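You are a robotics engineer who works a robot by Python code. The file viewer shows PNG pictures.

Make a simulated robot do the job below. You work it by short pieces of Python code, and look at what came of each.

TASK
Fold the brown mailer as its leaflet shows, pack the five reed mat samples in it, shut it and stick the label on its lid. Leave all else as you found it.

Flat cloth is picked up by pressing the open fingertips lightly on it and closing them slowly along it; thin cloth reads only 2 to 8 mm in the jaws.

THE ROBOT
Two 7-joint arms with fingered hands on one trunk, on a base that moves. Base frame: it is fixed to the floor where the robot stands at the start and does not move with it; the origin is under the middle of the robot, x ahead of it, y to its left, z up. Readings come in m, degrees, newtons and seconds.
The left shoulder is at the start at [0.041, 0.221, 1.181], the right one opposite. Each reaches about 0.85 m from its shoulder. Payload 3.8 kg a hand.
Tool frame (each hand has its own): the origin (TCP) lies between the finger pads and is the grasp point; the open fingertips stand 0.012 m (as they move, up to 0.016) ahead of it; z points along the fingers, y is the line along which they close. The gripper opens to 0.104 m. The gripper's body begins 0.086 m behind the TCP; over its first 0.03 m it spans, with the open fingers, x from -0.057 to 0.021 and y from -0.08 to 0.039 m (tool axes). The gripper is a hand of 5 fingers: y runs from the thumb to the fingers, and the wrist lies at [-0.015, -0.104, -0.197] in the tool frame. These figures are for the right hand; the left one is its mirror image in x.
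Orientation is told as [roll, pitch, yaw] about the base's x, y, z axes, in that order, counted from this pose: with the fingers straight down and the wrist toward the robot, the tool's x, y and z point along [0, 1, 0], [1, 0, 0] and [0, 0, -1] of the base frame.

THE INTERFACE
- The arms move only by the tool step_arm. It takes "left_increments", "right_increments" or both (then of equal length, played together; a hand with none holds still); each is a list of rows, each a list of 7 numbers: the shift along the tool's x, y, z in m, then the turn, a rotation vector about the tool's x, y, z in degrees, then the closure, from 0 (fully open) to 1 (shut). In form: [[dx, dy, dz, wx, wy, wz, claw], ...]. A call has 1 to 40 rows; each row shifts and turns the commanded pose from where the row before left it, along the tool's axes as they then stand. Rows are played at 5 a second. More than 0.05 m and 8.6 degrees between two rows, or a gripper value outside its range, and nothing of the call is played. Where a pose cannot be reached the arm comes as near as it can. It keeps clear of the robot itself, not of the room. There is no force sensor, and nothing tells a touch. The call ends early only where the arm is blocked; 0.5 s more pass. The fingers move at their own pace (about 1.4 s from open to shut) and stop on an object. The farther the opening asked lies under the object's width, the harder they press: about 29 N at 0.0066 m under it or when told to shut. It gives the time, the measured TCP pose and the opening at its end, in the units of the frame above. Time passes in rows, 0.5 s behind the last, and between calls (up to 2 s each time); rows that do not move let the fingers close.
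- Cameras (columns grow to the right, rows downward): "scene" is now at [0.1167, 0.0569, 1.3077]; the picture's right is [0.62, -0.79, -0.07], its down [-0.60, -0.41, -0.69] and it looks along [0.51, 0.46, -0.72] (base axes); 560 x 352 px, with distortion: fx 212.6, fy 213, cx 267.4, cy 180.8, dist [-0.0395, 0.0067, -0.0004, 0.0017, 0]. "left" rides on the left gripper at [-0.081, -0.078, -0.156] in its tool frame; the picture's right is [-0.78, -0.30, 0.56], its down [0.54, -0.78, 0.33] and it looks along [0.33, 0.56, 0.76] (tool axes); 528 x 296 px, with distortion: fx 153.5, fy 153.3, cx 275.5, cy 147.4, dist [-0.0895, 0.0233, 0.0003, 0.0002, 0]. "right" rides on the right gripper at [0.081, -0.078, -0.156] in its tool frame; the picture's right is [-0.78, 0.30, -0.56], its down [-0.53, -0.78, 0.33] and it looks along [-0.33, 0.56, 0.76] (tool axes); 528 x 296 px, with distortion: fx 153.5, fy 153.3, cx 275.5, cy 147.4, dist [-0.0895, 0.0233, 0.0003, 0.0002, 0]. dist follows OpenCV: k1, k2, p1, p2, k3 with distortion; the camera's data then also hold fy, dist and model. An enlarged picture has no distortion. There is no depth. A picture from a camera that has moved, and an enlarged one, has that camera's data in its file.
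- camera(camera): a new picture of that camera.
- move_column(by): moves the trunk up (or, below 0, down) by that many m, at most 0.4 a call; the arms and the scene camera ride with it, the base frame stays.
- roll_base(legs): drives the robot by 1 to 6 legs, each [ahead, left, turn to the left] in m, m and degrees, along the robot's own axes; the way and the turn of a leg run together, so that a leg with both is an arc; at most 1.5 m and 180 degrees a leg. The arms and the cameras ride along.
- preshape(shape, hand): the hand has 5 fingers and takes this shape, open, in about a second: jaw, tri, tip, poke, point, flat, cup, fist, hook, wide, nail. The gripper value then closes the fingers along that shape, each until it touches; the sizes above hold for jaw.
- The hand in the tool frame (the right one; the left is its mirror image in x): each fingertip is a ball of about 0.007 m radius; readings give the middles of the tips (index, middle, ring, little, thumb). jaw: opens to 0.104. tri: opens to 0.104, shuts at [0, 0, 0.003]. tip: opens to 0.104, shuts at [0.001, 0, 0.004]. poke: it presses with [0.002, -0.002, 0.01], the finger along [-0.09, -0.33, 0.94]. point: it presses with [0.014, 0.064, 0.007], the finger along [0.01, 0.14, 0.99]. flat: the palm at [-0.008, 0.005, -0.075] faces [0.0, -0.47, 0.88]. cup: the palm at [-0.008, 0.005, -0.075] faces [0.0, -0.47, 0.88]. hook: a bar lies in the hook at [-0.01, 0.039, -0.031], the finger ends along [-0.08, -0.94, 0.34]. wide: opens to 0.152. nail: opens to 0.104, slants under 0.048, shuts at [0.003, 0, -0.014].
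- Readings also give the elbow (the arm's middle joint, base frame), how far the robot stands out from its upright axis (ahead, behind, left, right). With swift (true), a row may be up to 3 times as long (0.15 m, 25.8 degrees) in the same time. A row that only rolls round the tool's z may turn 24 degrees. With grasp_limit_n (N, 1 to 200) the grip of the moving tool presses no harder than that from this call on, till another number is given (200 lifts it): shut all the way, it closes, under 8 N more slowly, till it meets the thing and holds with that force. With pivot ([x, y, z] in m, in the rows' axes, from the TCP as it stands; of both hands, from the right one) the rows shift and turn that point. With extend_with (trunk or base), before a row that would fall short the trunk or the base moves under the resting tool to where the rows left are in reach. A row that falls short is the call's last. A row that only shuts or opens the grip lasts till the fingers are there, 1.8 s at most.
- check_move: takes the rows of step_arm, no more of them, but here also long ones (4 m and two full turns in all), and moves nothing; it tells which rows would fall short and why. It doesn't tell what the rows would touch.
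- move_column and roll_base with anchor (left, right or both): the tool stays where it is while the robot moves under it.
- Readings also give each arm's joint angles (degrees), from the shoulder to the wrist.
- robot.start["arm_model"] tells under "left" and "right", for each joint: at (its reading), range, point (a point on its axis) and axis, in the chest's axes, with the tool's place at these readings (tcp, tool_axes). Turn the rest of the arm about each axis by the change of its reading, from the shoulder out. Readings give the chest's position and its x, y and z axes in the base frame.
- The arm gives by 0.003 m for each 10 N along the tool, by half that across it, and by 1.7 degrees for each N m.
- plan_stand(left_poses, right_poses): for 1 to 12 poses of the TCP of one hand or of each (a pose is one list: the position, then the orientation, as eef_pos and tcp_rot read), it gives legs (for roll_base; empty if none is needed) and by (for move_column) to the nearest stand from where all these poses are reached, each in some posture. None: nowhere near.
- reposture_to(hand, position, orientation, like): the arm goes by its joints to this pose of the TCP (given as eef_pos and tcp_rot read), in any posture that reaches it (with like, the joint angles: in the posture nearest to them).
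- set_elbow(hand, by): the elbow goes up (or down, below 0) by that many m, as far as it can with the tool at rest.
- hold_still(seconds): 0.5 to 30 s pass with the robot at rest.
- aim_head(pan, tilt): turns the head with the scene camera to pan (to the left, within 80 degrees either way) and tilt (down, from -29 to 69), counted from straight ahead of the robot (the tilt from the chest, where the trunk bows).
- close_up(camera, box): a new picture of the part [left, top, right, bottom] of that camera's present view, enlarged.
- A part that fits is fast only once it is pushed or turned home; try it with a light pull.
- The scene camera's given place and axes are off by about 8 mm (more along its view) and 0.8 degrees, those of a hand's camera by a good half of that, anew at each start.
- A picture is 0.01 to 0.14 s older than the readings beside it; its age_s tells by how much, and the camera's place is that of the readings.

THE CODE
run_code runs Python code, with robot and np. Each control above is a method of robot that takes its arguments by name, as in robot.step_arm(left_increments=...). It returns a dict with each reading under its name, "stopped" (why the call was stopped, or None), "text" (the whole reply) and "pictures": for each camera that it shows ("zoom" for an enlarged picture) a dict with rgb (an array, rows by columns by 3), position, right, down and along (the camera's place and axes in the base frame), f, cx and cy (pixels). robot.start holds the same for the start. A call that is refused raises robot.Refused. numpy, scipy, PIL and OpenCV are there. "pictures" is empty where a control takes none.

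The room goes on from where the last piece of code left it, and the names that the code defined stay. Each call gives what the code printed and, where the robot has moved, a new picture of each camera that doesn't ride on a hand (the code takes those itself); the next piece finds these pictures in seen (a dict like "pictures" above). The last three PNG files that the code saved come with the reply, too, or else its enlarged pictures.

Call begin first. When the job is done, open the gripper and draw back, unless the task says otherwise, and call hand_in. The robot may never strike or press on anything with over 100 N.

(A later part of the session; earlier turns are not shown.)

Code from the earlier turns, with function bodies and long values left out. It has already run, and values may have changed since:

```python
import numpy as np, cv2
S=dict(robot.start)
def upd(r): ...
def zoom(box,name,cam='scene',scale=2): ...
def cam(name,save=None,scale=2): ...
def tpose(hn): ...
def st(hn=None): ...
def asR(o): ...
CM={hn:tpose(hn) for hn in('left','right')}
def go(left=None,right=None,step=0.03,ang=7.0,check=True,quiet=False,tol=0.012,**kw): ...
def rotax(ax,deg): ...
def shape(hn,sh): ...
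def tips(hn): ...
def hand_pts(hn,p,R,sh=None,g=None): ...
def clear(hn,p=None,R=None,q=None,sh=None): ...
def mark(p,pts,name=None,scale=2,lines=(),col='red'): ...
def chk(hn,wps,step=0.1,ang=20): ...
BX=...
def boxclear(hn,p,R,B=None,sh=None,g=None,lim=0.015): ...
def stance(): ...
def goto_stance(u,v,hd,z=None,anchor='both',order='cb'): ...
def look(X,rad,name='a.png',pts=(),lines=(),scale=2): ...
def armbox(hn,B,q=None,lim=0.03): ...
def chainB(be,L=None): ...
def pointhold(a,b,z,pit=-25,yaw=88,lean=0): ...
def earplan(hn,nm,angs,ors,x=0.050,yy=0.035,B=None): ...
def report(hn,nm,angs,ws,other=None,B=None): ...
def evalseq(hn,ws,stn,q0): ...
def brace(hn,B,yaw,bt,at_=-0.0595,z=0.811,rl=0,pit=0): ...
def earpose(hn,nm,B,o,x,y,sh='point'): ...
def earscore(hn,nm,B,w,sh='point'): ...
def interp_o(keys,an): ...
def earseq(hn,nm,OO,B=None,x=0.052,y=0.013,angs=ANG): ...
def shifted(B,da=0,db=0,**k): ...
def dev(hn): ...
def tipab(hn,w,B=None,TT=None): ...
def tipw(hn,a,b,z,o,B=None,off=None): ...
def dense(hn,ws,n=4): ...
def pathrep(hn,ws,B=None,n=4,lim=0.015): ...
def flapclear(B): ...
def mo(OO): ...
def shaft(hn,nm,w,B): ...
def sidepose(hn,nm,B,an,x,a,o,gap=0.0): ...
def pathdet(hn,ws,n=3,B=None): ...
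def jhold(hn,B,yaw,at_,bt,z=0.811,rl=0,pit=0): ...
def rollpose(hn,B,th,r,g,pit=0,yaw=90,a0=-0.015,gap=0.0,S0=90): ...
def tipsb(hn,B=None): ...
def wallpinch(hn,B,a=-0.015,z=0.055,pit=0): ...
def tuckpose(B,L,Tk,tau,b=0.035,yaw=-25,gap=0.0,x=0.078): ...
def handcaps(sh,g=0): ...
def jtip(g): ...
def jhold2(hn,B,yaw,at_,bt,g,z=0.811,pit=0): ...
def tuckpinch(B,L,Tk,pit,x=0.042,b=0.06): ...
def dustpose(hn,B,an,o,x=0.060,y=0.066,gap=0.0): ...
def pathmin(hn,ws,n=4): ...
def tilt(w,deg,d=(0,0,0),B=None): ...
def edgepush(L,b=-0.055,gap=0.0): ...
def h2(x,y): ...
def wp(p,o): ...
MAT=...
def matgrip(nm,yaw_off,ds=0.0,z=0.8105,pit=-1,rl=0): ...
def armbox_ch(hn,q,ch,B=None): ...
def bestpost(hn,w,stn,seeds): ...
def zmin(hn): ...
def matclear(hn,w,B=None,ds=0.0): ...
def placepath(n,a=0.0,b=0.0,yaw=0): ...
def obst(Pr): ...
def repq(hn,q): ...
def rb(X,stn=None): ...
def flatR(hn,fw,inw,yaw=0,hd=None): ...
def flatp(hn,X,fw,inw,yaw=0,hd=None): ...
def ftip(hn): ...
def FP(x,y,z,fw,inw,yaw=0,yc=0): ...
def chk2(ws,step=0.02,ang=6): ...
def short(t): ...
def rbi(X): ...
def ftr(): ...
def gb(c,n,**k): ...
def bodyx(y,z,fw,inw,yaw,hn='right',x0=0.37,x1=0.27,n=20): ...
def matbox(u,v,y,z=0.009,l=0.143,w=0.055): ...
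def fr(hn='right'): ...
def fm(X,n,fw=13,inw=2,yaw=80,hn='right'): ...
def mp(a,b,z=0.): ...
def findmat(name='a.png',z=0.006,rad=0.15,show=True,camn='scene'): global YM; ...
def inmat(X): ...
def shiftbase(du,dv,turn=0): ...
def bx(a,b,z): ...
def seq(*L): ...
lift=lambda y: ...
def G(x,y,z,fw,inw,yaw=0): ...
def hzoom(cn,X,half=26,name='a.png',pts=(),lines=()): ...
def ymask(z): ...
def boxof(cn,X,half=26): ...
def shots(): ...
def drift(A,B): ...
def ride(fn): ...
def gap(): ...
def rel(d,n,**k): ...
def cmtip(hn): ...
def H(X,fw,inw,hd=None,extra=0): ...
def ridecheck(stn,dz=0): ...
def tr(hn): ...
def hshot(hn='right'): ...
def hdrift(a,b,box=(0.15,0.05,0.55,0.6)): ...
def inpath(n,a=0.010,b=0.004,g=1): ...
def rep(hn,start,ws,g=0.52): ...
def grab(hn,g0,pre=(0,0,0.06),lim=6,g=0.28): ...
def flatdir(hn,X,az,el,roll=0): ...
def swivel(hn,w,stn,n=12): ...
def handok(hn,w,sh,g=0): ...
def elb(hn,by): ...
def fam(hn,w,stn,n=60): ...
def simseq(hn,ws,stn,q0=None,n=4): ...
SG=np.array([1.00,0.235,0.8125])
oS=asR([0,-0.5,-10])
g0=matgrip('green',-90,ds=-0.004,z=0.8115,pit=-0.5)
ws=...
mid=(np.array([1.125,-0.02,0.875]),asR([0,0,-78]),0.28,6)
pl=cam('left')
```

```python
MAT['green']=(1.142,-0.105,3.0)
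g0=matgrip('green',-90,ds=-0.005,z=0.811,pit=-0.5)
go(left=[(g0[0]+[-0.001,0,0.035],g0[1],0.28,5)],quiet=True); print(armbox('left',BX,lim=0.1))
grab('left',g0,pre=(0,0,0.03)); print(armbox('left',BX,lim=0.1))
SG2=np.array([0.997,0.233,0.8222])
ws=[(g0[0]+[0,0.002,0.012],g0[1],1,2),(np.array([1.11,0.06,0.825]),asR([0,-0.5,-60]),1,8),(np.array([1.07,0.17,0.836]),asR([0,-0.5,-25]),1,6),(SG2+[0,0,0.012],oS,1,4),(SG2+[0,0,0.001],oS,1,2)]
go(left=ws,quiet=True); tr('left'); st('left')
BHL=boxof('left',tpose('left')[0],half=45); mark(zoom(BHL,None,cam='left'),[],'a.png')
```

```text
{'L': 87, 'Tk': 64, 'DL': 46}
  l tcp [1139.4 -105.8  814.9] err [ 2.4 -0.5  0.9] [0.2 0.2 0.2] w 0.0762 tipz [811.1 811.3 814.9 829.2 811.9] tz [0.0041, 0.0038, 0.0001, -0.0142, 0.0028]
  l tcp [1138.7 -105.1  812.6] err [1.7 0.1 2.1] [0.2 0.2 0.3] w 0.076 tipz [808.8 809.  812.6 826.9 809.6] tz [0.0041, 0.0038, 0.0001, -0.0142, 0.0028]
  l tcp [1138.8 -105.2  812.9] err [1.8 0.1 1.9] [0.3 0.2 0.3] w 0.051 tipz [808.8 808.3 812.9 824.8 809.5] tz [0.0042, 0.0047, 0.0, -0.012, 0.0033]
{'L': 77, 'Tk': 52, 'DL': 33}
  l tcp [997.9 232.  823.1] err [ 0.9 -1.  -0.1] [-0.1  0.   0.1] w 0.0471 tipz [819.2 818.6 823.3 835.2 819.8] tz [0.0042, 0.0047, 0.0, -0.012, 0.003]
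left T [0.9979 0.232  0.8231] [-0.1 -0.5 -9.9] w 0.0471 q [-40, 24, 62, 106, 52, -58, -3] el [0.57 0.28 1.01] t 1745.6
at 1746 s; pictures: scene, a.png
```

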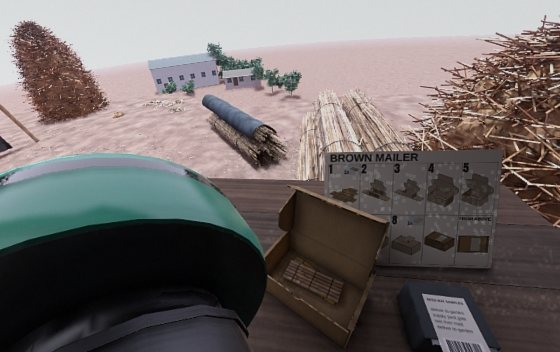

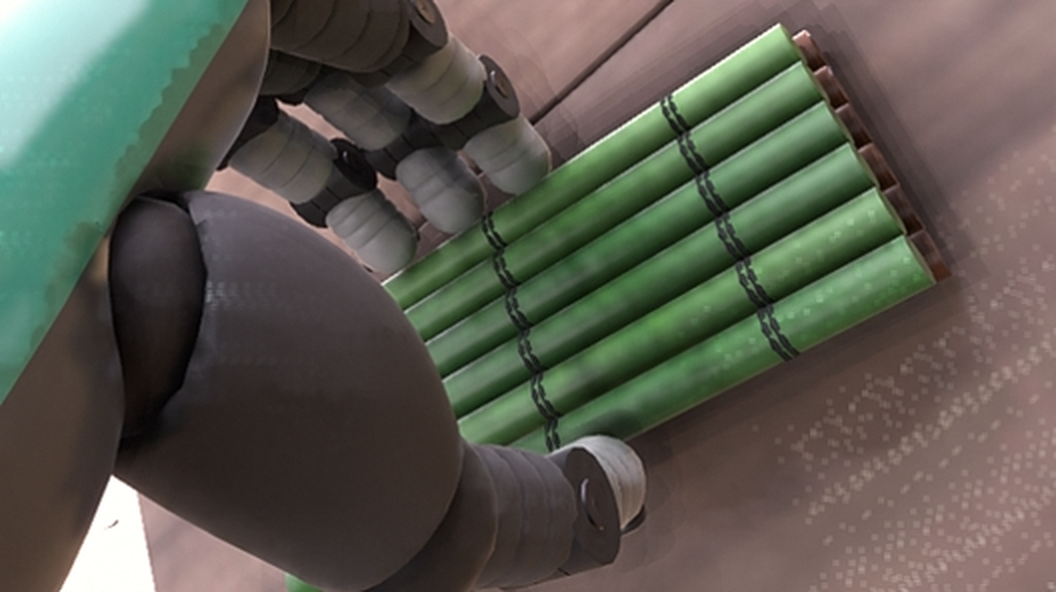

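```python
w=(SG2+[0,0,0.001],oS)
go(left=[(*w,0.28,1),(*w,0.28,3),(SG2+[0.005,0,0.05],oS,0.28,4),(np.array([1.09,0.14,0.95]),asR([0,0,-45]),0,8)],quiet=True,grasp_limit_n=200); st('left')
MAT['green']=(0.997,0.237,80)
shape('left','flat')
def FD(X,az=-85,el=40,roll=0): return flatdir('left',X,az,el,roll)
ws=[(*FD([1.125,-0.05,0.87]),0,9),(*FD([1.124,-0.203,0.845]),0,7),(*FD([1.124,-0.203,0.8165]),0,3)]
pathrep('left',ws,BX,lim=0.06); print(chk('left',ws))
for X,az,el in[([1.135,-0.332,0.8095],-90,45),([1.135,-0.332,0.8095],-95,50),([1.135,-0.332,0.8095],-85,50)]:
    w2=ws[:2]+[(*FD(np.array(X)+[0,0,0.03],az,el),0,5),(*FD(X,az,el),0,2)]; pathrep('left',w2,BX,lim=0.06); print(chk('left',w2))
```

```text
left T [1.0908 0.1393 0.95  ] [ -0.1   0.2 -45.1] w 0.0965 q [-33, 55, 62, 88, 79, -74, -30] el [0.72 0.29 1.07] t 1750.0
left {'table': (8, 3.0), 'leaflet': (25, 2.0)} q [36, 58, -23, 58, 84, -69, -57] emax 0.0003
every row is in reach
left {'table': (1, 4.0), 'leaflet': (11, 3.0), 'armL': (-8, 4.0), 'armTk': (-33, 4.0), 'armDL': (-3, 4.0)} q [66, 34, -30, 17, 75, -66, -75] emax 0.0064
left hand would fall short: row 22, 23 (row 22: the arm is stretched; short by 0.008 m and 0.0 degrees; the last pose is in reach with the trunk moved by -0.1 m; with extend_with the robot looks for a place from which the rows are in reach)
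left {'table': (1, 4.0), 'leaflet': (17, 2.25), 'armL': (-7, 4.0), 'armTk': (-26, 4.0), 'armDL': (0, 4.0)} q [69, 31, -23, 6, 74, -68, -90] emax 0.0258
left hand would fall short: row 21, 22, 23 (row 21: the arm is stretched; short by 0.027 m and 3.0 degrees; the last pose is in reach with the trunk moved by -0.15 m; with extend_with the robot looks for a place from which the rows are in reach)
left {'table': (1, 4.0), 'leaflet': (8, 3.0), 'armDL': (-3, 4.0), 'armL': (0, 4.0), 'armTk': (-2, 4.0)} q [55, 38, -26, 31, 80, -62, -68] emax 0.0003
every row is in reach
at 1751 s; pictures: scene
```

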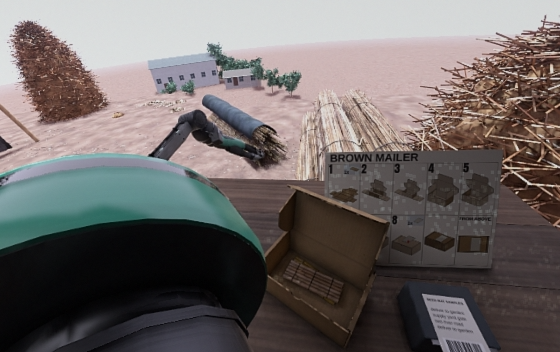

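```python
def FD(X,az=-88,el=45,roll=0): return flatdir('left',X,az,el,roll)
ws=[(*FD([1.125,-0.05,0.87]),0,9),(*FD([1.124,-0.203,0.835]),0,8)]
pathrep('left',ws+[(*FD([1.124,-0.203,0.8165]),0,3)],BX,lim=0.06)
go(left=ws[:1],quiet=True); print(armbox('left',BX,lim=0.1)); pathrep('left',ws[1:],BX,lim=0.06)
pl=cam('left'); mark(pl,tips('left'),'b.png',lines=[matbox(*MAT[k],z=0.807) for k in('red',)])
go(left=ws[1:],quiet=True); print(armbox('left',BX,lim=0.1),clear('left')[2]['leaflet']); fr('left')
pl=cam('left'); mark(pl,tips('left'),'a.png',lines=[matbox(*MAT[k],z=0.807) for k in('red',)])
```

```text
left {'table': (8, 3.0), 'leaflet': (31, 2.0)} q [35, 56, -19, 53, 87, -69, -66] emax 0.0002
{}
left {'table': (27, 1.0), 'leaflet': (31, 1.0)} q [35, 57, -17, 56, 86, -71, -64] emax 0.0001
{'DL': 88} 0.031
  l mid [1123.8 -203.9  834.8] err [ 1.1 -0.7 -0.1] [0.2 0.2 0.1] q [36, 56, -16, 55, 84, -72, -64] tt [0.0097, 0.1062, -0.0197] chest z 1.199
at 1755 s; pictures: scene, b.png, a.png
```

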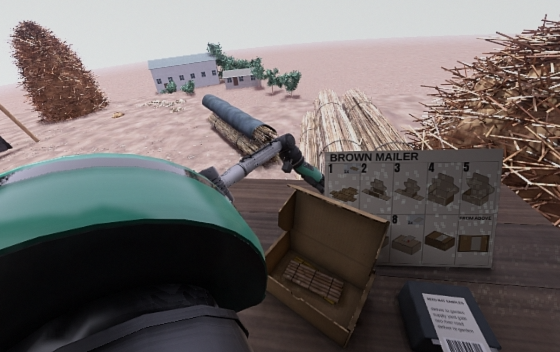

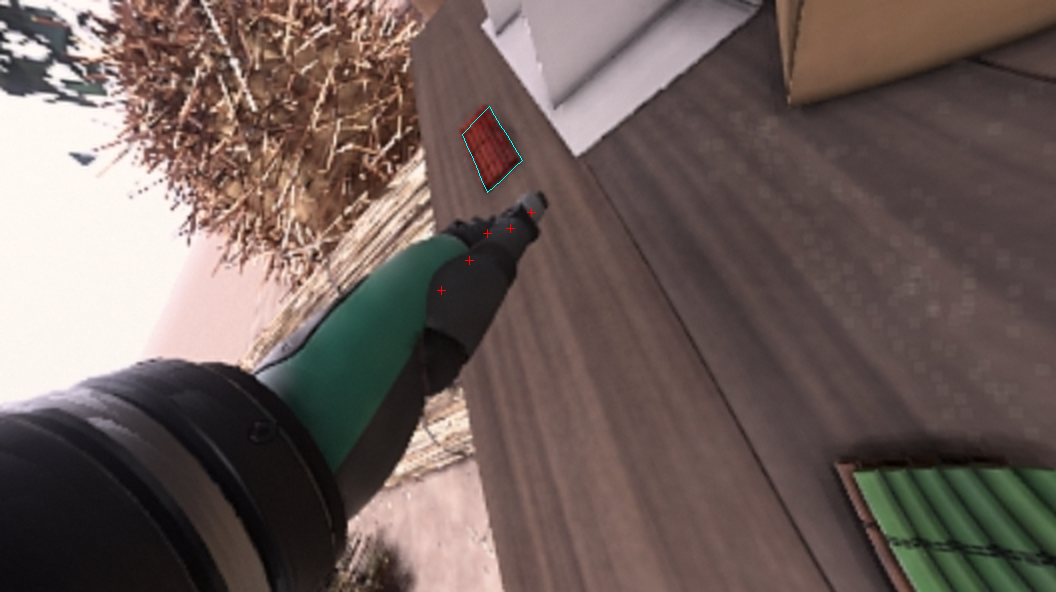

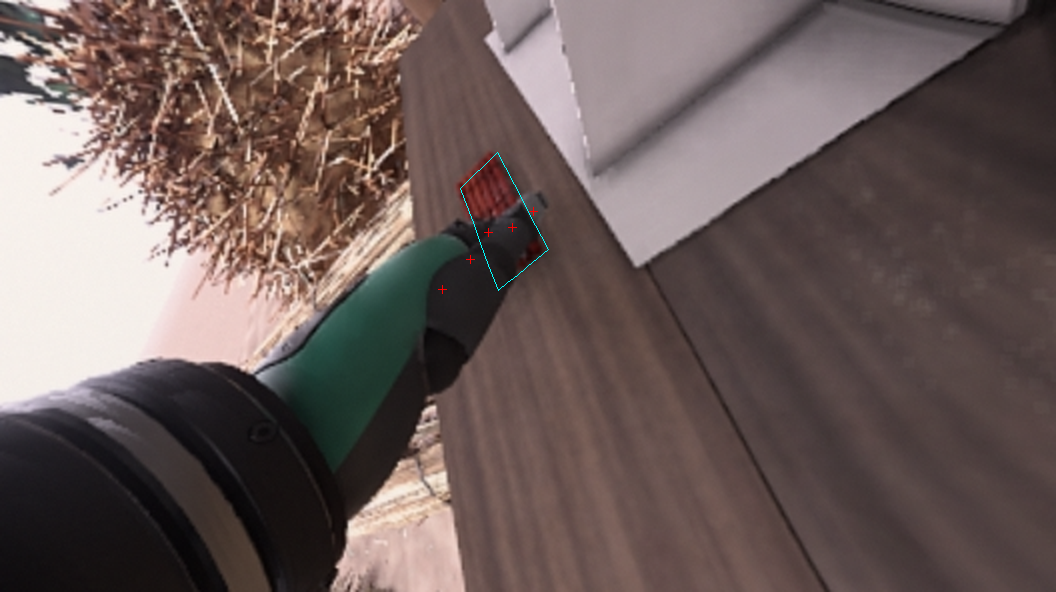

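```python
for z in(0.821,0.817,0.8145,0.812):
    go(left=[(*FD([1.124,-0.208,z]),0,2)],quiet=True); fr('left')
go(left=[(*FD([1.123,-0.186,0.812]),0,6)],quiet=True); fr('left')
pl=cam('left'); mark(pl,tips('left'),'a.png',lines=[matbox(*MAT[k],z=0.807) for k in('red',)])
```

```text
l mid [1122.7 -209.1  821.5] err [ 0.2 -0.9  0.2] [0.  0.2 0. ] q [36, 54, -16, 52, 84, -71, -66] tt [0.0097, 0.1062, -0.0197] chest z 1.199
  l mid [1123.4 -209.6  818.4] err [ 0.9 -1.4  1.1] [0.  0.2 0. ] q [36, 54, -16, 52, 83, -70, -66] tt [0.0097, 0.1062, -0.0197] chest z 1.199
  l mid [1123.6 -209.   814.7] err [ 1.2 -0.8 -0.1] [0.  0.1 0. ] q [36, 53, -16, 51, 83, -70, -66] tt [0.0097, 0.1062, -0.0197] chest z 1.199
  l mid [1124.  -209.2  814.7] err [ 0.9 -1.3  1.3] [-0.5  0.1  0. ] q [36, 53, -16, 51, 84, -70, -67] tt [0.0103, 0.106, -0.0198] chest z 1.199
  l mid [1125.5 -186.7  814.3] err [ 2.2 -0.8  1.7] [-0.3  0.1  0.1] q [33, 56, -16, 52, 88, -69, -68] tt [0.0114, 0.106, -0.0194] chest z 1.1986
at 1760 s; pictures: scene, a.png
```

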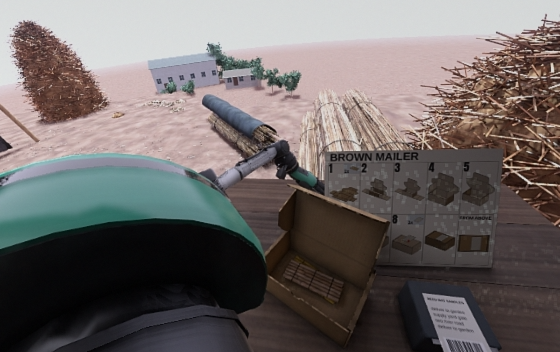

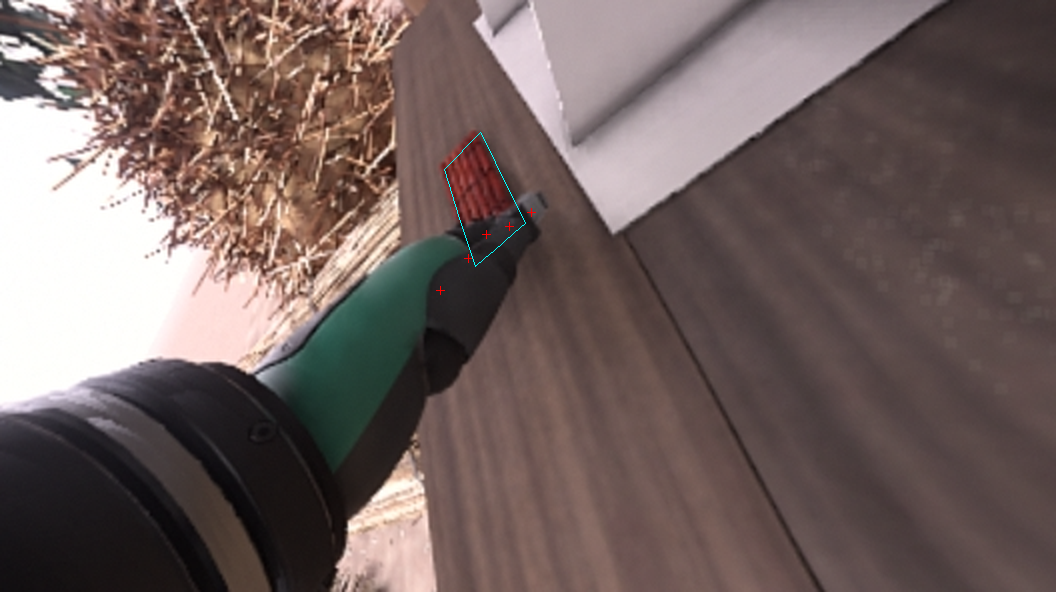

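```python
def redshot(name='a.png'):
    z=zoom([195,45,325,118],None,cam='left'); mark(z,[],name,lines=[matbox(*MAT['red'],z=0.807)]); return z
go(left=[(*FD([1.124,-0.19,0.826]),0,2),(*FD([1.125,-0.215,0.826]),0,3),(*FD([1.125,-0.215,0.815]),0,3)],quiet=True); fr('left')
redshot('b.png')
for z in(0.811,0.808):
    go(left=[(*FD([1.125,-0.215,z]),0,2)],quiet=True); fr('left')
go(left=[(*FD([1.123,-0.188,0.808]),0,8)],quiet=True); fr('left')
redshot('a.png')
```

```text
l mid [1125.3 -215.4  816.6] err [ 1.4 -0.8 -0.5] [-0.1  0.1  0.1] q [38, 53, -19, 50, 84, -70, -66] tt [0.01, 0.1055, -0.0212] chest z 1.1986
  l mid [1125.9 -216.6  814.2] err [ 2.3 -0.6  0.4] [-0.5 -0.1 -0. ] q [38, 53, -19, 50, 84, -69, -67] tt [0.0099, 0.107, -0.0213] chest z 1.1987
  l mid [1127.2 -218.6  814.2] err [ 1.9 -1.5  2.3] [-0.9  0.1  0.1] q [38, 53, -18, 49, 84, -69, -68] tt [0.0113, 0.1083, -0.0217] chest z 1.1986
  l mid [1124.7 -191.2  814.8] err [ 3.  -2.5  3.3] [-1.1 -0.1 -0. ] q [33, 55, -16, 52, 87, -69, -69] tt [0.01, 0.1069, -0.0208] chest z 1.1986
at 1766 s; pictures: scene, b.png, a.png
```

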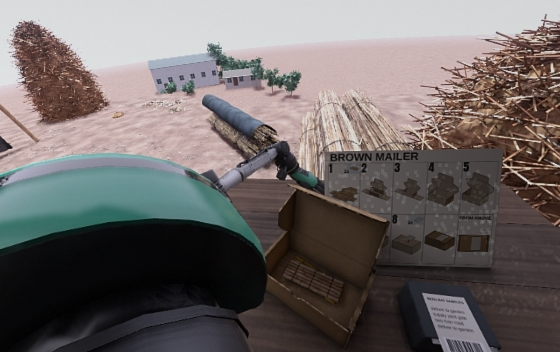

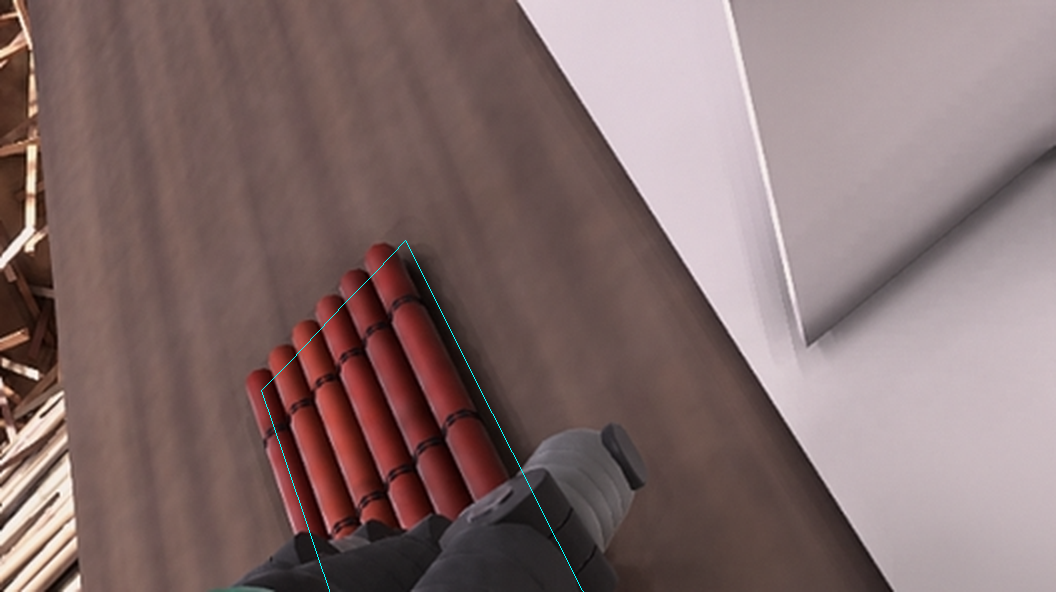

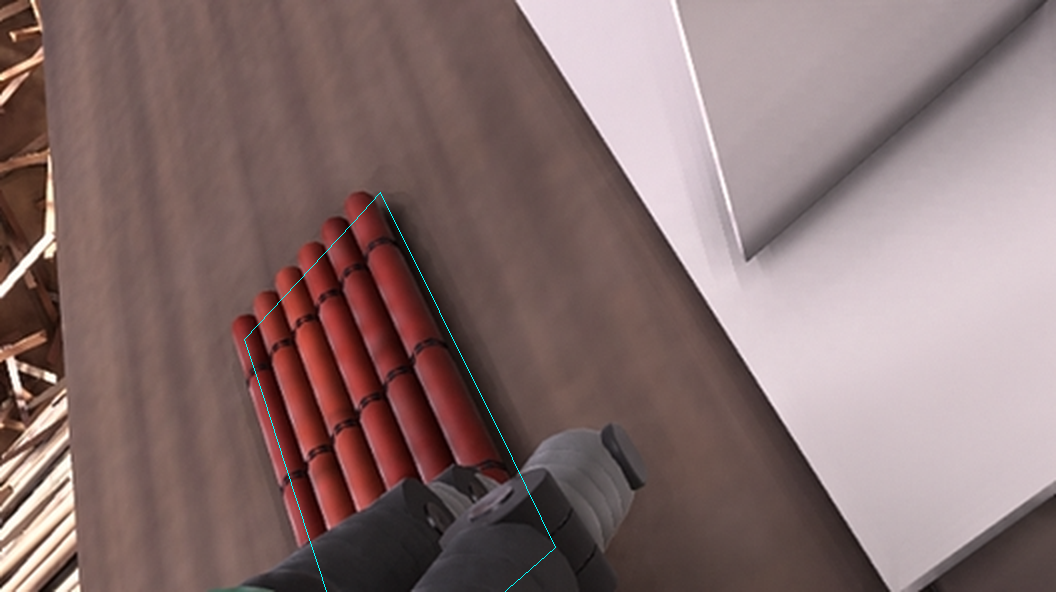

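```python
go(left=[(*FD([1.124,-0.185,0.84]),0,3),(*FD([1.125,0.0,0.89]),0,8)],quiet=True)
pl=cam('left'); mark(pl,[],'a.png',lines=[matbox(*MAT['red'],z=0.807)])
for sh in('tri','tip'):
    shape('left',sh); print(sh,S['left_fingertips'])
go(left=[(None,None,0.3,1),(None,None,0.3,2)],quiet=True); print(S['left_fingertips'],S['left_grip_width'])
for c in handcaps('tip',0.3): print(c)
pz=look(tpose('left')[0],0.12,'b.png')
```

```text
tri [[-0.0088, 0.0589, 0.0031], [0.0098, 0.0603, 0.0035], [0.0251, -0.0069, -0.0499], [0.0373, -0.0082, -0.0565], [-0.0081, -0.0531, 0.0033]]
tip [[-0.0003, 0.0559, 0.0027], [0.0089, -0.0041, -0.042], [0.0249, -0.0068, -0.0555], [0.0368, -0.0084, -0.0621], [-0.0003, -0.0591, 0.0022]]
[[0.0006, 0.0421, 0.004], [0.009, -0.004, -0.0473], [0.0249, -0.0068, -0.0555], [0.0369, -0.0085, -0.061], [0.0004, -0.0453, 0.0034]] 0.0771
([-0.015, -0.104, -0.197], [-0.015, -0.068, -0.148], 0.043)
([0.081, -0.078, -0.156], [0.081, -0.09, -0.17], 0.027)
([0.081, -0.085, -0.165], [0, -0.085, -0.175], 0.014)
([0.008, -0.045, -0.122], [0.008, 0.028, -0.087], 0.015)
([-0.017, -0.045, -0.122], [-0.017, 0.028, -0.087], 0.015)
([-0.042, -0.045, -0.122], [-0.042, 0.028, -0.087], 0.015)
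([0.006, 0.033, -0.085], [0.006, np.float64(0.041699999999999994), np.float64(-0.039099999999999996)], 0.008)
([0.006, np.float64(0.041699999999999994), np.float64(-0.039099999999999996)], [0.006, np.float64(0.043899999999999995), np.float64(-0.015099999999999999)], 0.008)
([0.006, np.float64(0.043899999999999995), np.float64(-0.015099999999999999)], [0.006, np.float64(0.043399999999999994), np.float64(0.0033)], 0.008)
([-0.011, 0.033, -0.085], [-0.011, 0.036, -0.034], 0.009)
([-0.011, 0.036, -0.034], [-0.011, 0.006, -0.034], 0.009)
([-0.011, 0.006, -0.034], [-0.011, -0.005, -0.055], 0.009)
([-0.028, 0.033, -0.085], [-0.028, 0.036, -0.034], 0.009)
([-0.028, 0.036, -0.034], [-0.028, 0.006, -0.034], 0.009)
([-0.028, 0.006, -0.034], [-0.028, -0.005, -0.055], 0.009)
([-0.044, 0.033, -0.085], [-0.044, 0.036, -0.034], 0.009)
([-0.044, 0.036, -0.034], [-0.044, 0.006, -0.034], 0.009)
([-0.044, 0.006, -0.034], [-0.044, -0.005, -0.055], 0.009)
([0.0, -0.027, -0.1], [0.0, np.float64(-0.034999999999999996), np.float64(-0.055)], 0.01)
([0.0, np.float64(-0.034999999999999996), np.float64(-0.055)], [0.0, np.float64(-0.0392), np.float64(-0.019999999999999997)], 0.01)
([0.0, np.float64(-0.0392), np.float64(-0.019999999999999997)], [0.0, np.float64(-0.043699999999999996), np.float64(0.0023)], 0.01)
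at 1773 s; pictures: scene, a.png, b.png
```

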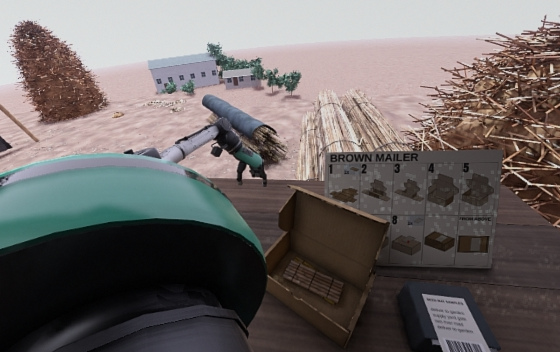

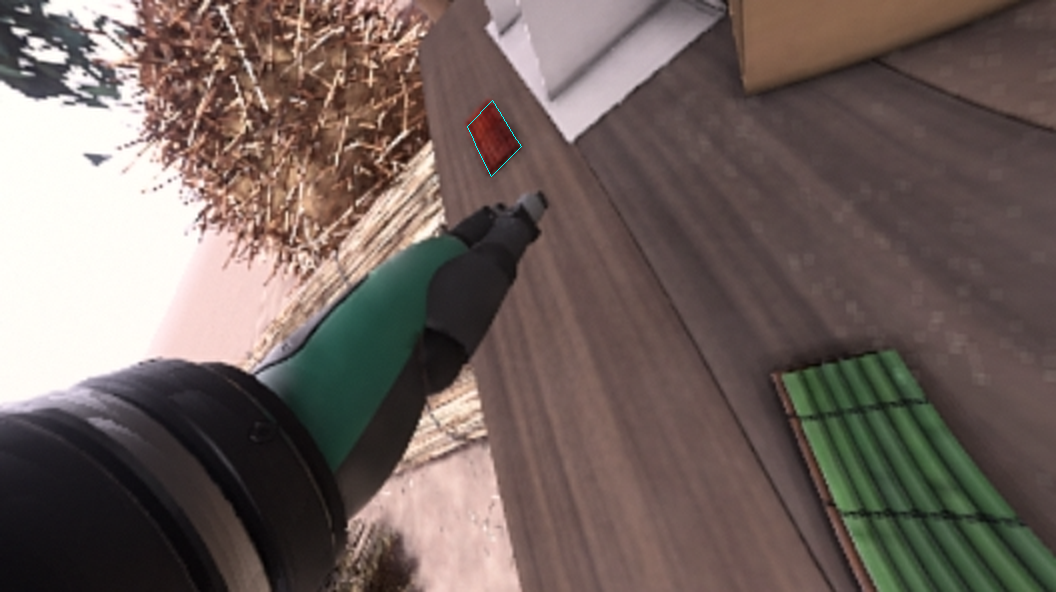

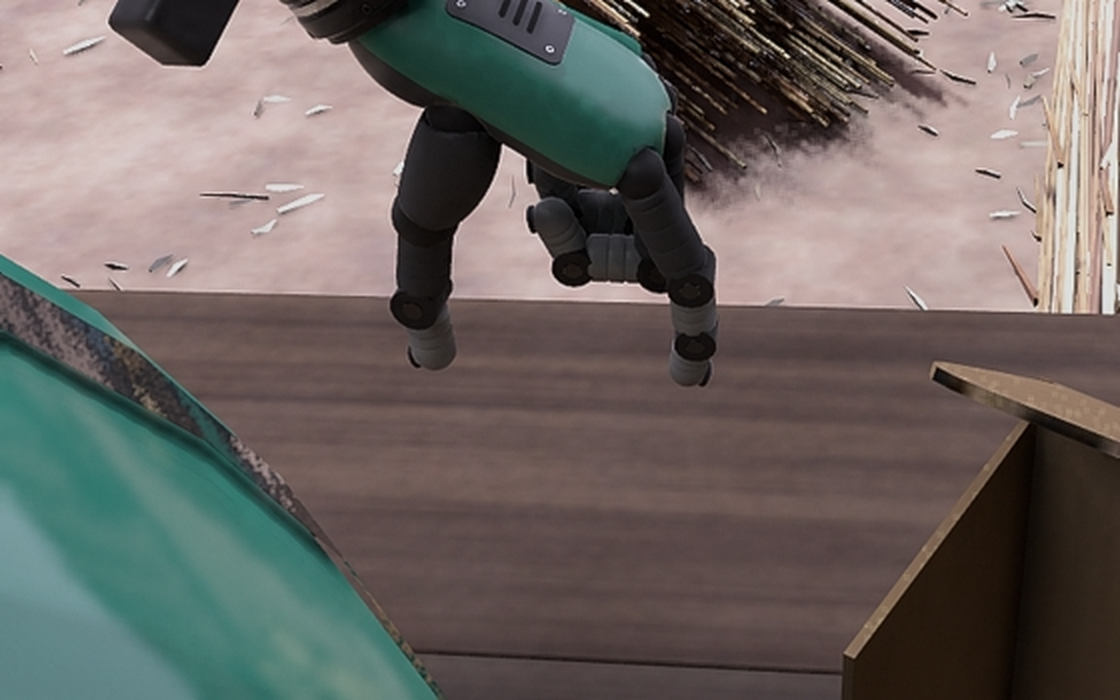

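```python
MAT['red']=(1.128,-0.247,94.5)
def redp(phi,dy,z=0.8085,ds=0.055,dv=0):
    u,v,a=MAT['red']; X=np.array([u,v+dv,z])+rotax([0,0,1],a)@[ds,0,0]
    R=rotax([0,0,1],a-90+dy)@rotax([1,0,0],-phi)@asR([0,0,0]); return (X-R@[0,0,0.0037],R)
for phi in(25,32,38):
    for dy in(0,-10,-18):
        w=redp(phi,dy); o=obst(hand_pts('left',*w,'tip',0.3))
        print(phi,dy,'leaf %.3f table %.4f'%(o['leaflet'],o['table']),boxclear('left',*w,BX,'tip',0.3,lim=0.06),swivel('left',w,stance()))
w=redp(35,-12); ws=[(*redp(35,-12,0.86,dv=0.22),0.3,12),(*redp(35,-12,0.84,dv=0.0),0.3,8),(*w,0.3,3)]
pathrep('left',ws,BX,lim=0.06); print(chk('left',ws))
```

```text
25 0 leaf -0.013 table -0.0002 {} (0.012, 'leaflet', 50, np.float64(0.516))
25 -10 leaf -0.011 table -0.0002 {} (0.032, 'leaflet', 80, np.float64(0.526))
25 -18 leaf -0.002 table -0.0002 {} (0.05, 'box', 50, np.float64(0.536))
32 0 leaf -0.008 table -0.0003 {'L': (54, (15, -104, -197)), 'DL': (55, (15, -104, -197))} (0.025, 'leaflet', 80, np.float64(0.514))
32 -10 leaf 0.007 table -0.0003 {} (0.045, 'box', 80, np.float64(0.528))
32 -18 leaf 0.018 table -0.0003 {} (0.061, 'box', 80, np.float64(0.541))
38 0 leaf 0.007 table -0.0004 {'L': (52, (15, -104, -197)), 'DL': (52, (15, -104, -197))} (0.034, 'box', 80, np.float64(0.515))
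38 -10 leaf 0.020 table -0.0004 {} (0.055, 'box', 80, np.float64(0.531))
38 -18 leaf 0.022 table -0.0004 {} (0.071, 'box', 80, np.float64(0.547))
left {'table': (0, 3.0), 'leaflet': (17, 2.0), 'armL': (56, 2.0), 'armTk': (59, 2.0), 'armDL': (57, 2.0)} q [20, 58, -21, 74, 57, -29, 54] emax 0.0002
every row is in reach
at 1773 s; pictures: scene
```

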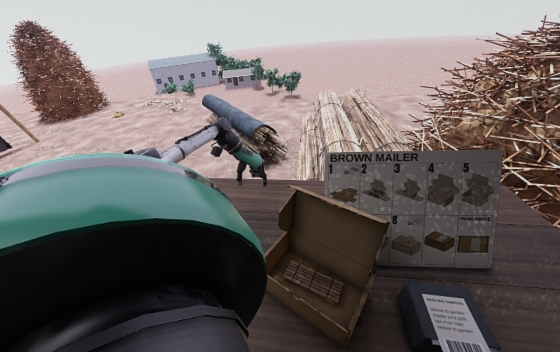

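```python
RP=lambda z,dv: redp(38,-13,z,0.05,dv)
ws=[(*RP(0.86,0.22),0.25,13),(*RP(0.83,0.07),0.25,6)]
pathrep('left',ws+[(*RP(0.826,0),0.25,3),(*RP(0.8085,0),0.25,3)],BX,lim=0.06)
go(left=ws); print(armbox('left',BX,lim=0.1),clear('left')[2]['leaflet'])
pathrep('left',[(*RP(0.826,0),0.25,3),(*RP(0.8085,0),0.25,3)],BX,lim=0.06)
pl=cam('left'); mark(pl,tips('left')[[0,4]],'a.png',lines=[matbox(*MAT['red'],z=0.807)])
pz=look([1.05,-0.08,0.95],0.17,'b.png')
```

```text
left {'table': (0, 4.0), 'leaflet': (21, 4.0)} q [21, 58, -23, 72, 64, -26, 49] emax 0.0003
left T [ 1.1268 -0.1245  0.8323] [-37.9   0.   -8.6] w 0.0818 q [4, 69, -12, 79, 81, -22, 40] el [0.8  0.22 1.08] t 1776.9
   err mm [ 2.4  0.4 -0.6] deg [ 0.1 -0.  -0.1]
{'L': 81, 'Tk': 88, 'DL': 80} 0.029
left {'leaflet': (19, 2.0), 'table': (0, 2.0)} q [20, 57, -21, 72, 64, -27, 48] emax 0.0001
at 1777 s; pictures: scene, a.png, b.png
```

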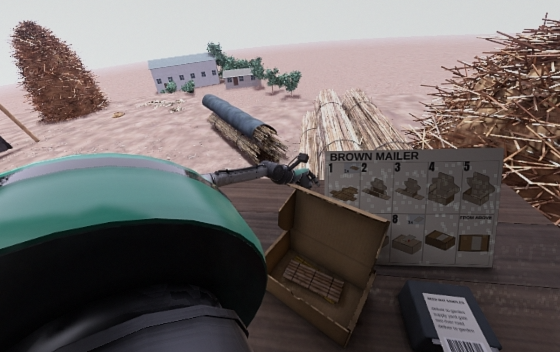

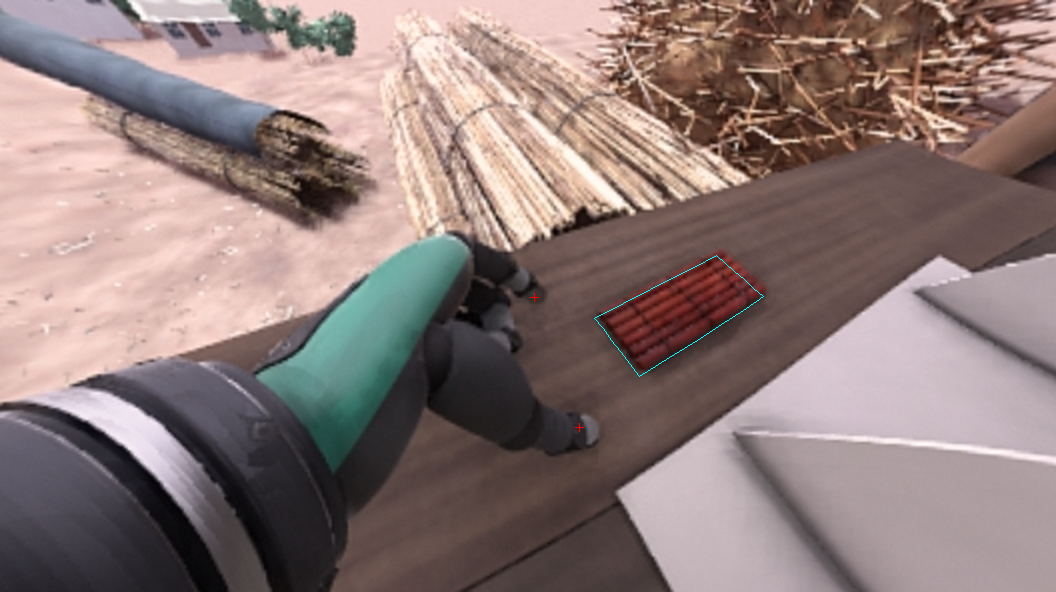

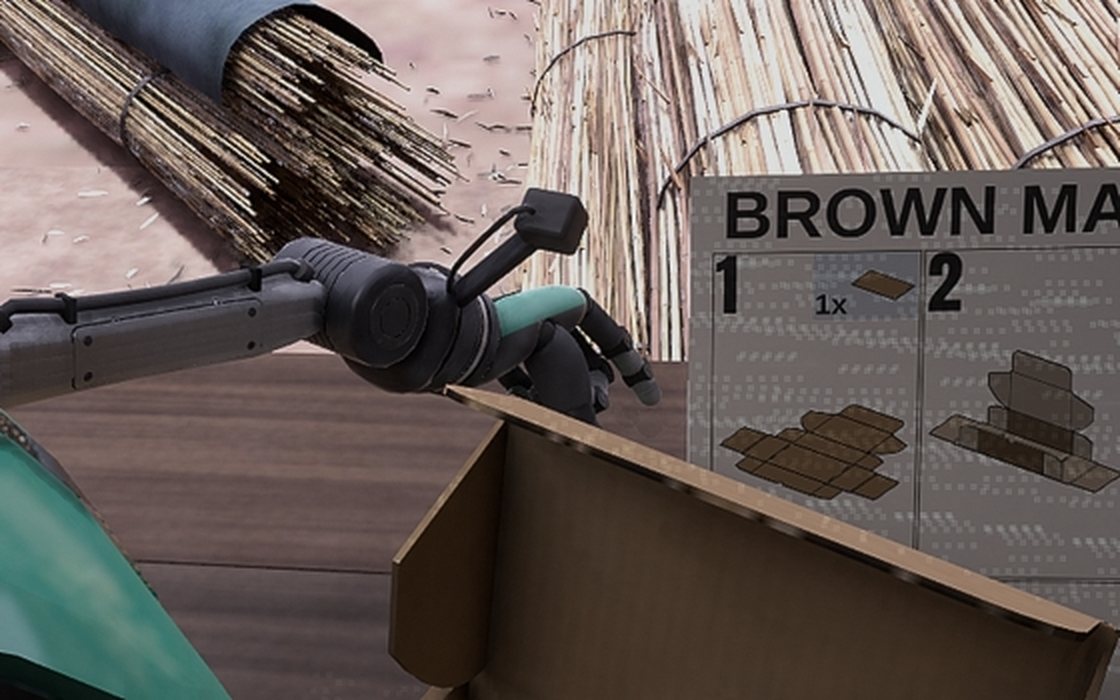

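```python
MAT['red']=(1.127,-0.251,94.5)
go(left=[(*RP(0.824,0),0.25,5),(*RP(0.813,0),0.25,3)],quiet=True); tr('left'); print(armbox('left',BX,lim=0.1),clear('left')[2]['leaflet'])
go(left=[(*RP(0.8085,0),0.25,2)],quiet=True); tr('left')
mark(zoom(BHL,None,cam='left'),tips('left')[[0,4]],'a.png',lines=[matbox(*MAT['red'],z=0.807)])
```

```text
l tcp [1124.8 -199.4  814.5] err [ 1.4 -0.5 -1.4] [ 0. -0. -0.] w 0.0818 tipz [811.7 846.2 842.9 839.9 812.5] tz [0.0032, -0.0473, -0.0555, -0.061, 0.0026]
{'L': 58, 'Tk': 71, 'BL': 95, 'DL': 57, 'B': 93, 'SL': 92, 'SL2': 93, 'SL3': 99} 0.02
  l tcp [1126.  -199.3  812.2] err [ 2.6 -0.4  0.8] [ 0. -0. -0.] w 0.0818 tipz [809.4 843.9 840.6 837.6 810.6] tz [0.0032, -0.0473, -0.0555, -0.061, 0.0027]
at 1779 s; pictures: scene, a.png
```

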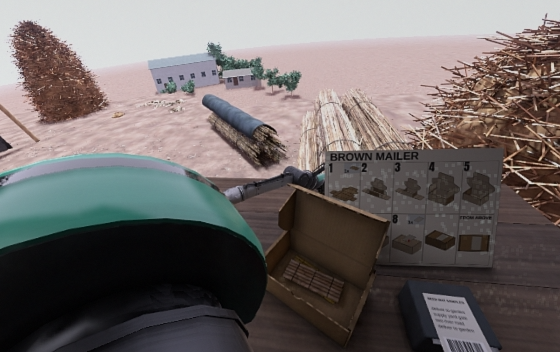

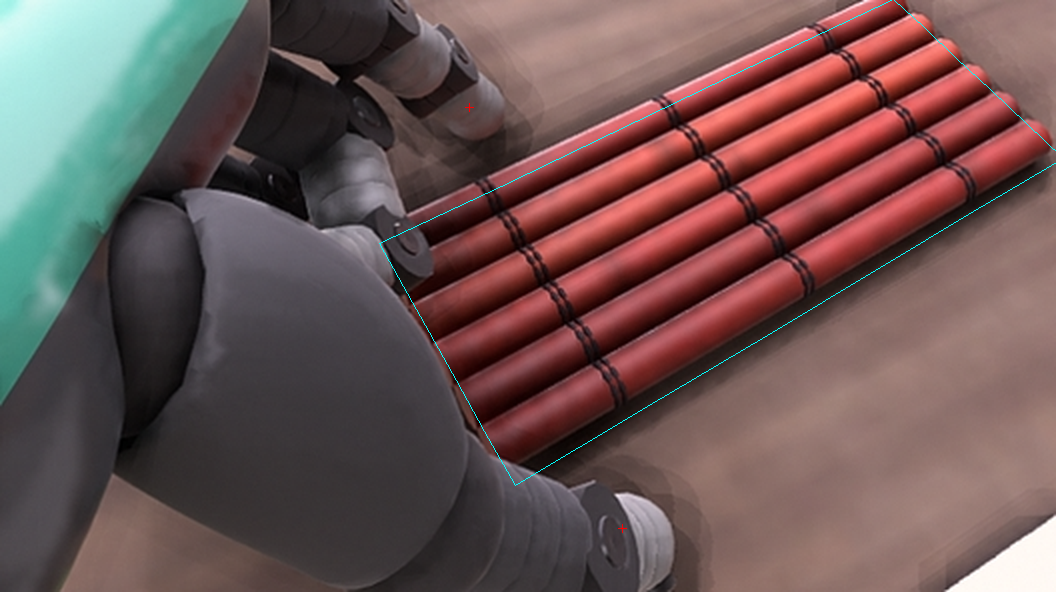

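```python
w=RP(0.807,0)
go(left=[(*w,0.25,2)],quiet=True); tr('left')
go(left=[(*w,1,1),(*w,1,3)],quiet=True,grasp_limit_n=6); tr('left')
go(left=[(w[0]+[0,0.004,0.003],w[1],1,1),(w[0]+[-0.004,0.10,0.003],w[1],1,7)],quiet=True); tr('left')
mark(zoom(BHL,None,cam='left'),[],'a.png')
if S['left_grip_width']>0.04:
    go(left=[(w[0]+[-0.012,0.27,0.003],w[1],1,10)],quiet=True); tr('left')
    mark(zoom(BHL,None,cam='left'),[],'b.png')
```

```text
l tcp [1125.9 -199.3  812.2] err [ 2.5 -0.4  2.3] [-0.1 -0.2 -0.1] w 0.0592 tipz [808.9 846.6 843.7 842.  810. ] tz [0.0053, -0.0513, -0.0595, -0.0661, 0.0039]
  l tcp [1125.9 -199.8  811.8] err [ 2.5 -0.9  1.9] [-0.2 -0.2 -0.1] w 0.052 tipz [810.  851.7 848.1 843.5 810.5] tz [0.0028, -0.0577, -0.066, -0.0698, 0.0024]
  l tcp [1120.6  -99.4  810.7] err [ 1.1 -0.5 -2.2] [ 0.1 -0.  -0.1] w 0.0512 tipz [807.5 851.6 847.4 844.3 808.7] tz [0.0036, -0.0589, -0.0665, -0.0713, 0.0031]
  l tcp [1112.4   69.7  814.8] err [ 1.  -1.4  1.9] [-0.1 -0.2  0.2] w 0.0451 tipz [812.7 855.6 851.3 848.1 815.1] tz [0.003, -0.0589, -0.0665, -0.0713, 0.0022]
at 1786 s; pictures: scene, a.png, b.png
```

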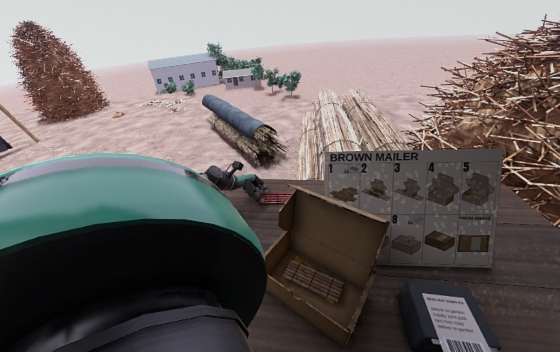

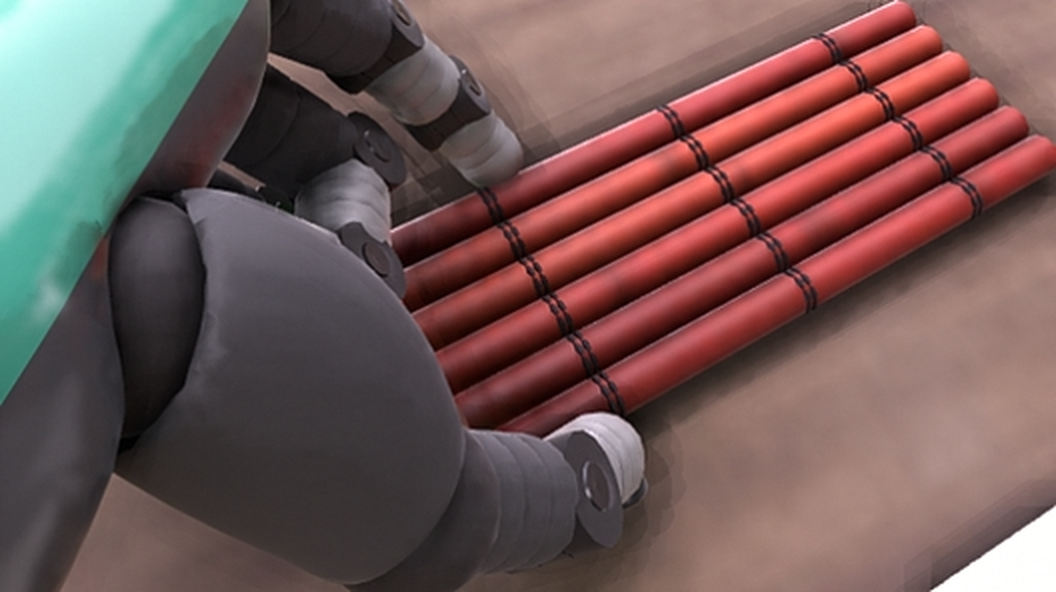

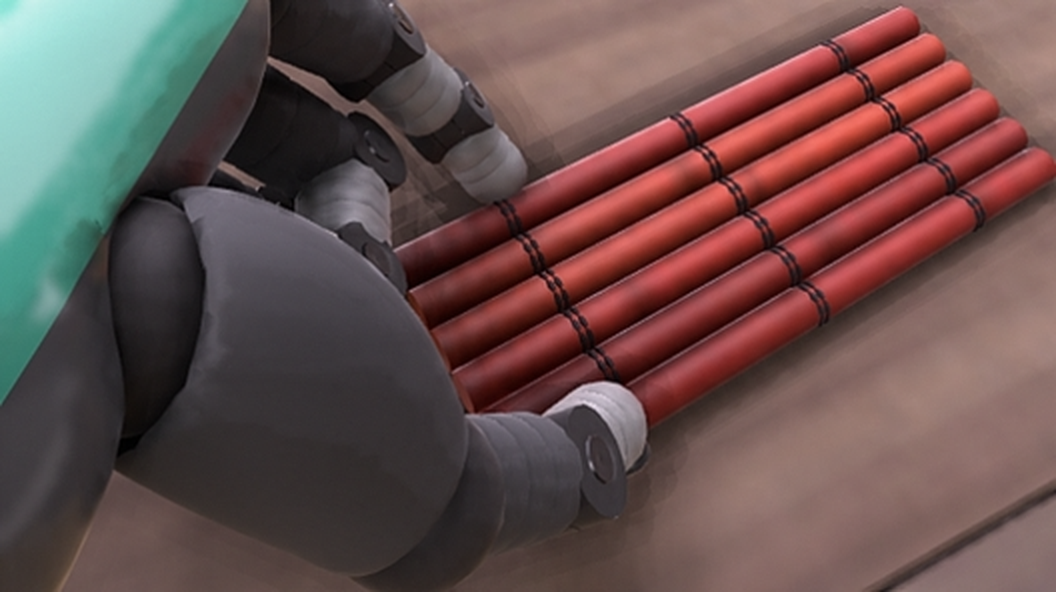

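```python
p,R=CM['left']
go(left=[(p,R,0.2,1),(p,R,0.2,3),(p+[0,0,0.04],R,0.2,3),(np.array([1.117,0.03,0.885]),asR([0,-0.5,2]),0.2,8)],quiet=True,grasp_limit_n=200)
shape('left','jaw'); MAT['red']=(1.119,0.018,94)
g0=matgrip('red',-90,z=0.811,pit=-0.5)
ws=[(g0[0]+[0,0,0.045],g0[1],0.28,3)]; pathrep('left',ws+[(*g0,0.28,2)],BX,lim=0.06)
go(left=ws,quiet=True); print(armbox('left',BX,lim=0.1),clear('left')[2]['leaflet'])
pl=hzoom('left',g0[0],half=45,name='b.png',pts=tips('left'),lines=[matbox(*MAT['red'],z=0.807)])
```

```text
left {'table': (-2, 2.0)} q [-52, 93, 24, 90, 45, -43, 87] emax 0.0003
{'L': 63, 'Tk': 68, 'DL': 64} 0.053
at 1793 s; pictures: scene, b.png
```

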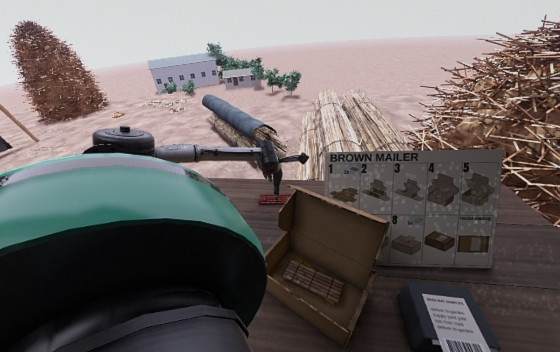

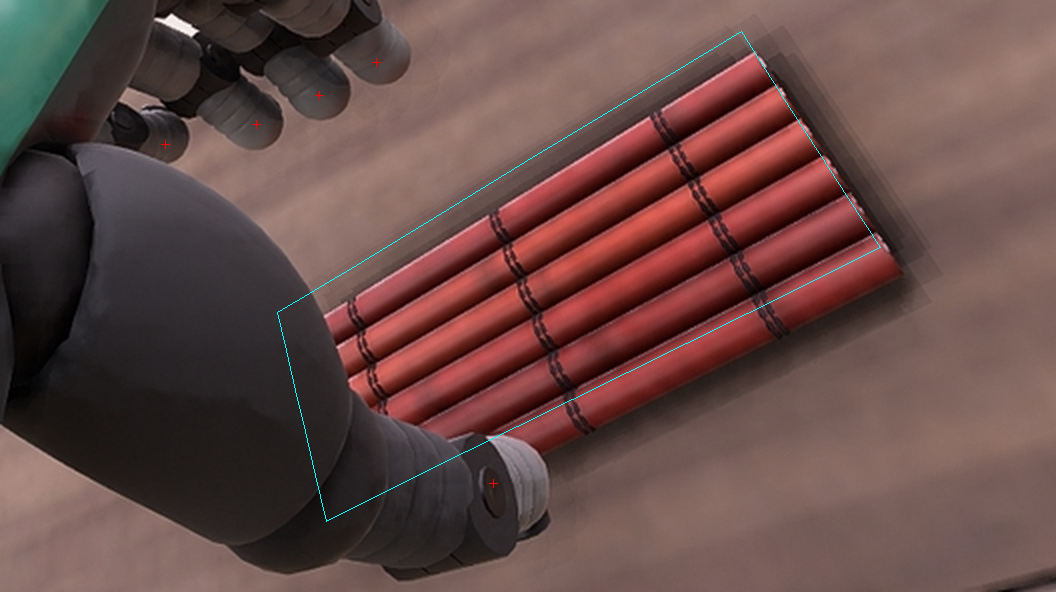

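```python
MAT['red']=(1.111,0.018,94)
g0=matgrip('red',-90,z=0.811,pit=-0.5)
SG3=np.array([0.997,0.234,0.8314])
ws=[(g0[0]+[0,0.002,0.012],g0[1],1,2),(np.array([1.075,0.10,0.845]),asR([0,-0.5,-3]),1,5),(SG3+[0.003,-0.003,0.012],oS,1,6),(SG3+[0,0,0.0005],oS,1,3)]
pathrep('left',[(*g0,0.28,2)]+ws,BX,lim=0.06); print(chk('left',[(*g0,0.28,2)]+ws)); m=pathmin('left',[(*g0,0.28,2)]+ws); print(m); st('left')
```

```text
left {'table': (-2, 1.0), 'armDL': (59, 0.5)} q [-63, 35, 60, 107, 61, -42, 11] emax 0.0001
every row is in reach
(np.float64(0.054), np.float64(0.00010785837523095802))
left T [1.1201 0.0194 0.8557] [ 0.2 -0.3  4.3] w 0.0749 q [-46, 84, 31, 94, 46, -53, 74] el [0.8  0.24 1.17] t 1792.5
at 1793 s; pictures: scene
```

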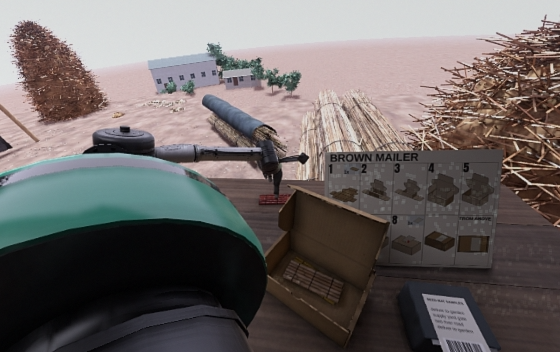

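```python
elb('left',-0.04); elb('left',-0.03)
pathrep('left',[(*g0,0.28,2)]+ws,BX,lim=0.06)
grab('left',g0,pre=(0,0,0.03))
go(left=ws,quiet=True); tr('left'); st('left')
mark(zoom(BHL,None,cam='left'),[],'a.png')
```

```text
left T [1.1213 0.0176 0.8536] [ 0.3 -0.3  4.3] w 0.0749 q [-25, 76, 17, 94, 42, -59, 67] el [0.79 0.25 1.13] t 1793.7
   err [ 2.3 -0.4 -2.4] {'L': 63, 'Tk': 68, 'DL': 64} {'leaflet': 0.054, 'table': 0.041}
left T [1.1214 0.018  0.8538] [ 0.3 -0.3  4.3] w 0.0749 q [-19, 70, 16, 94, 38, -62, 63] el [0.78 0.25 1.1 ] t 1794.5
   err [ 2.4 -0.  -2.2] {'L': 64, 'Tk': 68, 'DL': 65} {'leaflet': 0.054, 'table': 0.041}
left {'armL': (55, 1.0), 'armDL': (55, 0.75), 'table': (-2, 1.0)} q [-63, 34, 60, 107, 61, -42, 11] emax 0.0003
  l tcp [1112.8   18.2  812.1] err [ 1.8  0.2 -1.9] [0.3 0.2 0.3] w 0.0749 tipz [807.7 808.4 812.  826.3 809.1] tz [0.0046, 0.004, 0.0005, -0.0137, 0.0028]
  l tcp [1113.1   19.   810.9] err [2.1 1.  0.4] [0.2 0.1 0.1] w 0.0746 tipz [806.6 807.3 810.8 825.1 807.8] tz [0.0046, 0.004, 0.0005, -0.0137, 0.0028]
  l tcp [1112.7   19.4  811.2] err [1.7 1.4 0.2] [0.1 0.4 0.2] w 0.0503 tipz [807.2 807.3 811.3 823.3 807.8] tz [0.004, 0.004, 0.0, -0.012, 0.0033]
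  l tcp [997.3 234.3 832.2] err [0.3 0.3 0.3] [-0.1  0.1 -0.1] w 0.0471 tipz [828.1 828.4 832.3 844.6 829.4] tz [0.0043, 0.004, 0.0, -0.0123, 0.0025]
left T [0.9973 0.2343 0.8322] [ -0.1  -0.4 -10.1] w 0.0471 q [-47, 27, 62, 106, 56, -55, 0] el [0.57 0.3  1.03] t 1802.3
at 1802 s; pictures: scene, a.png
```

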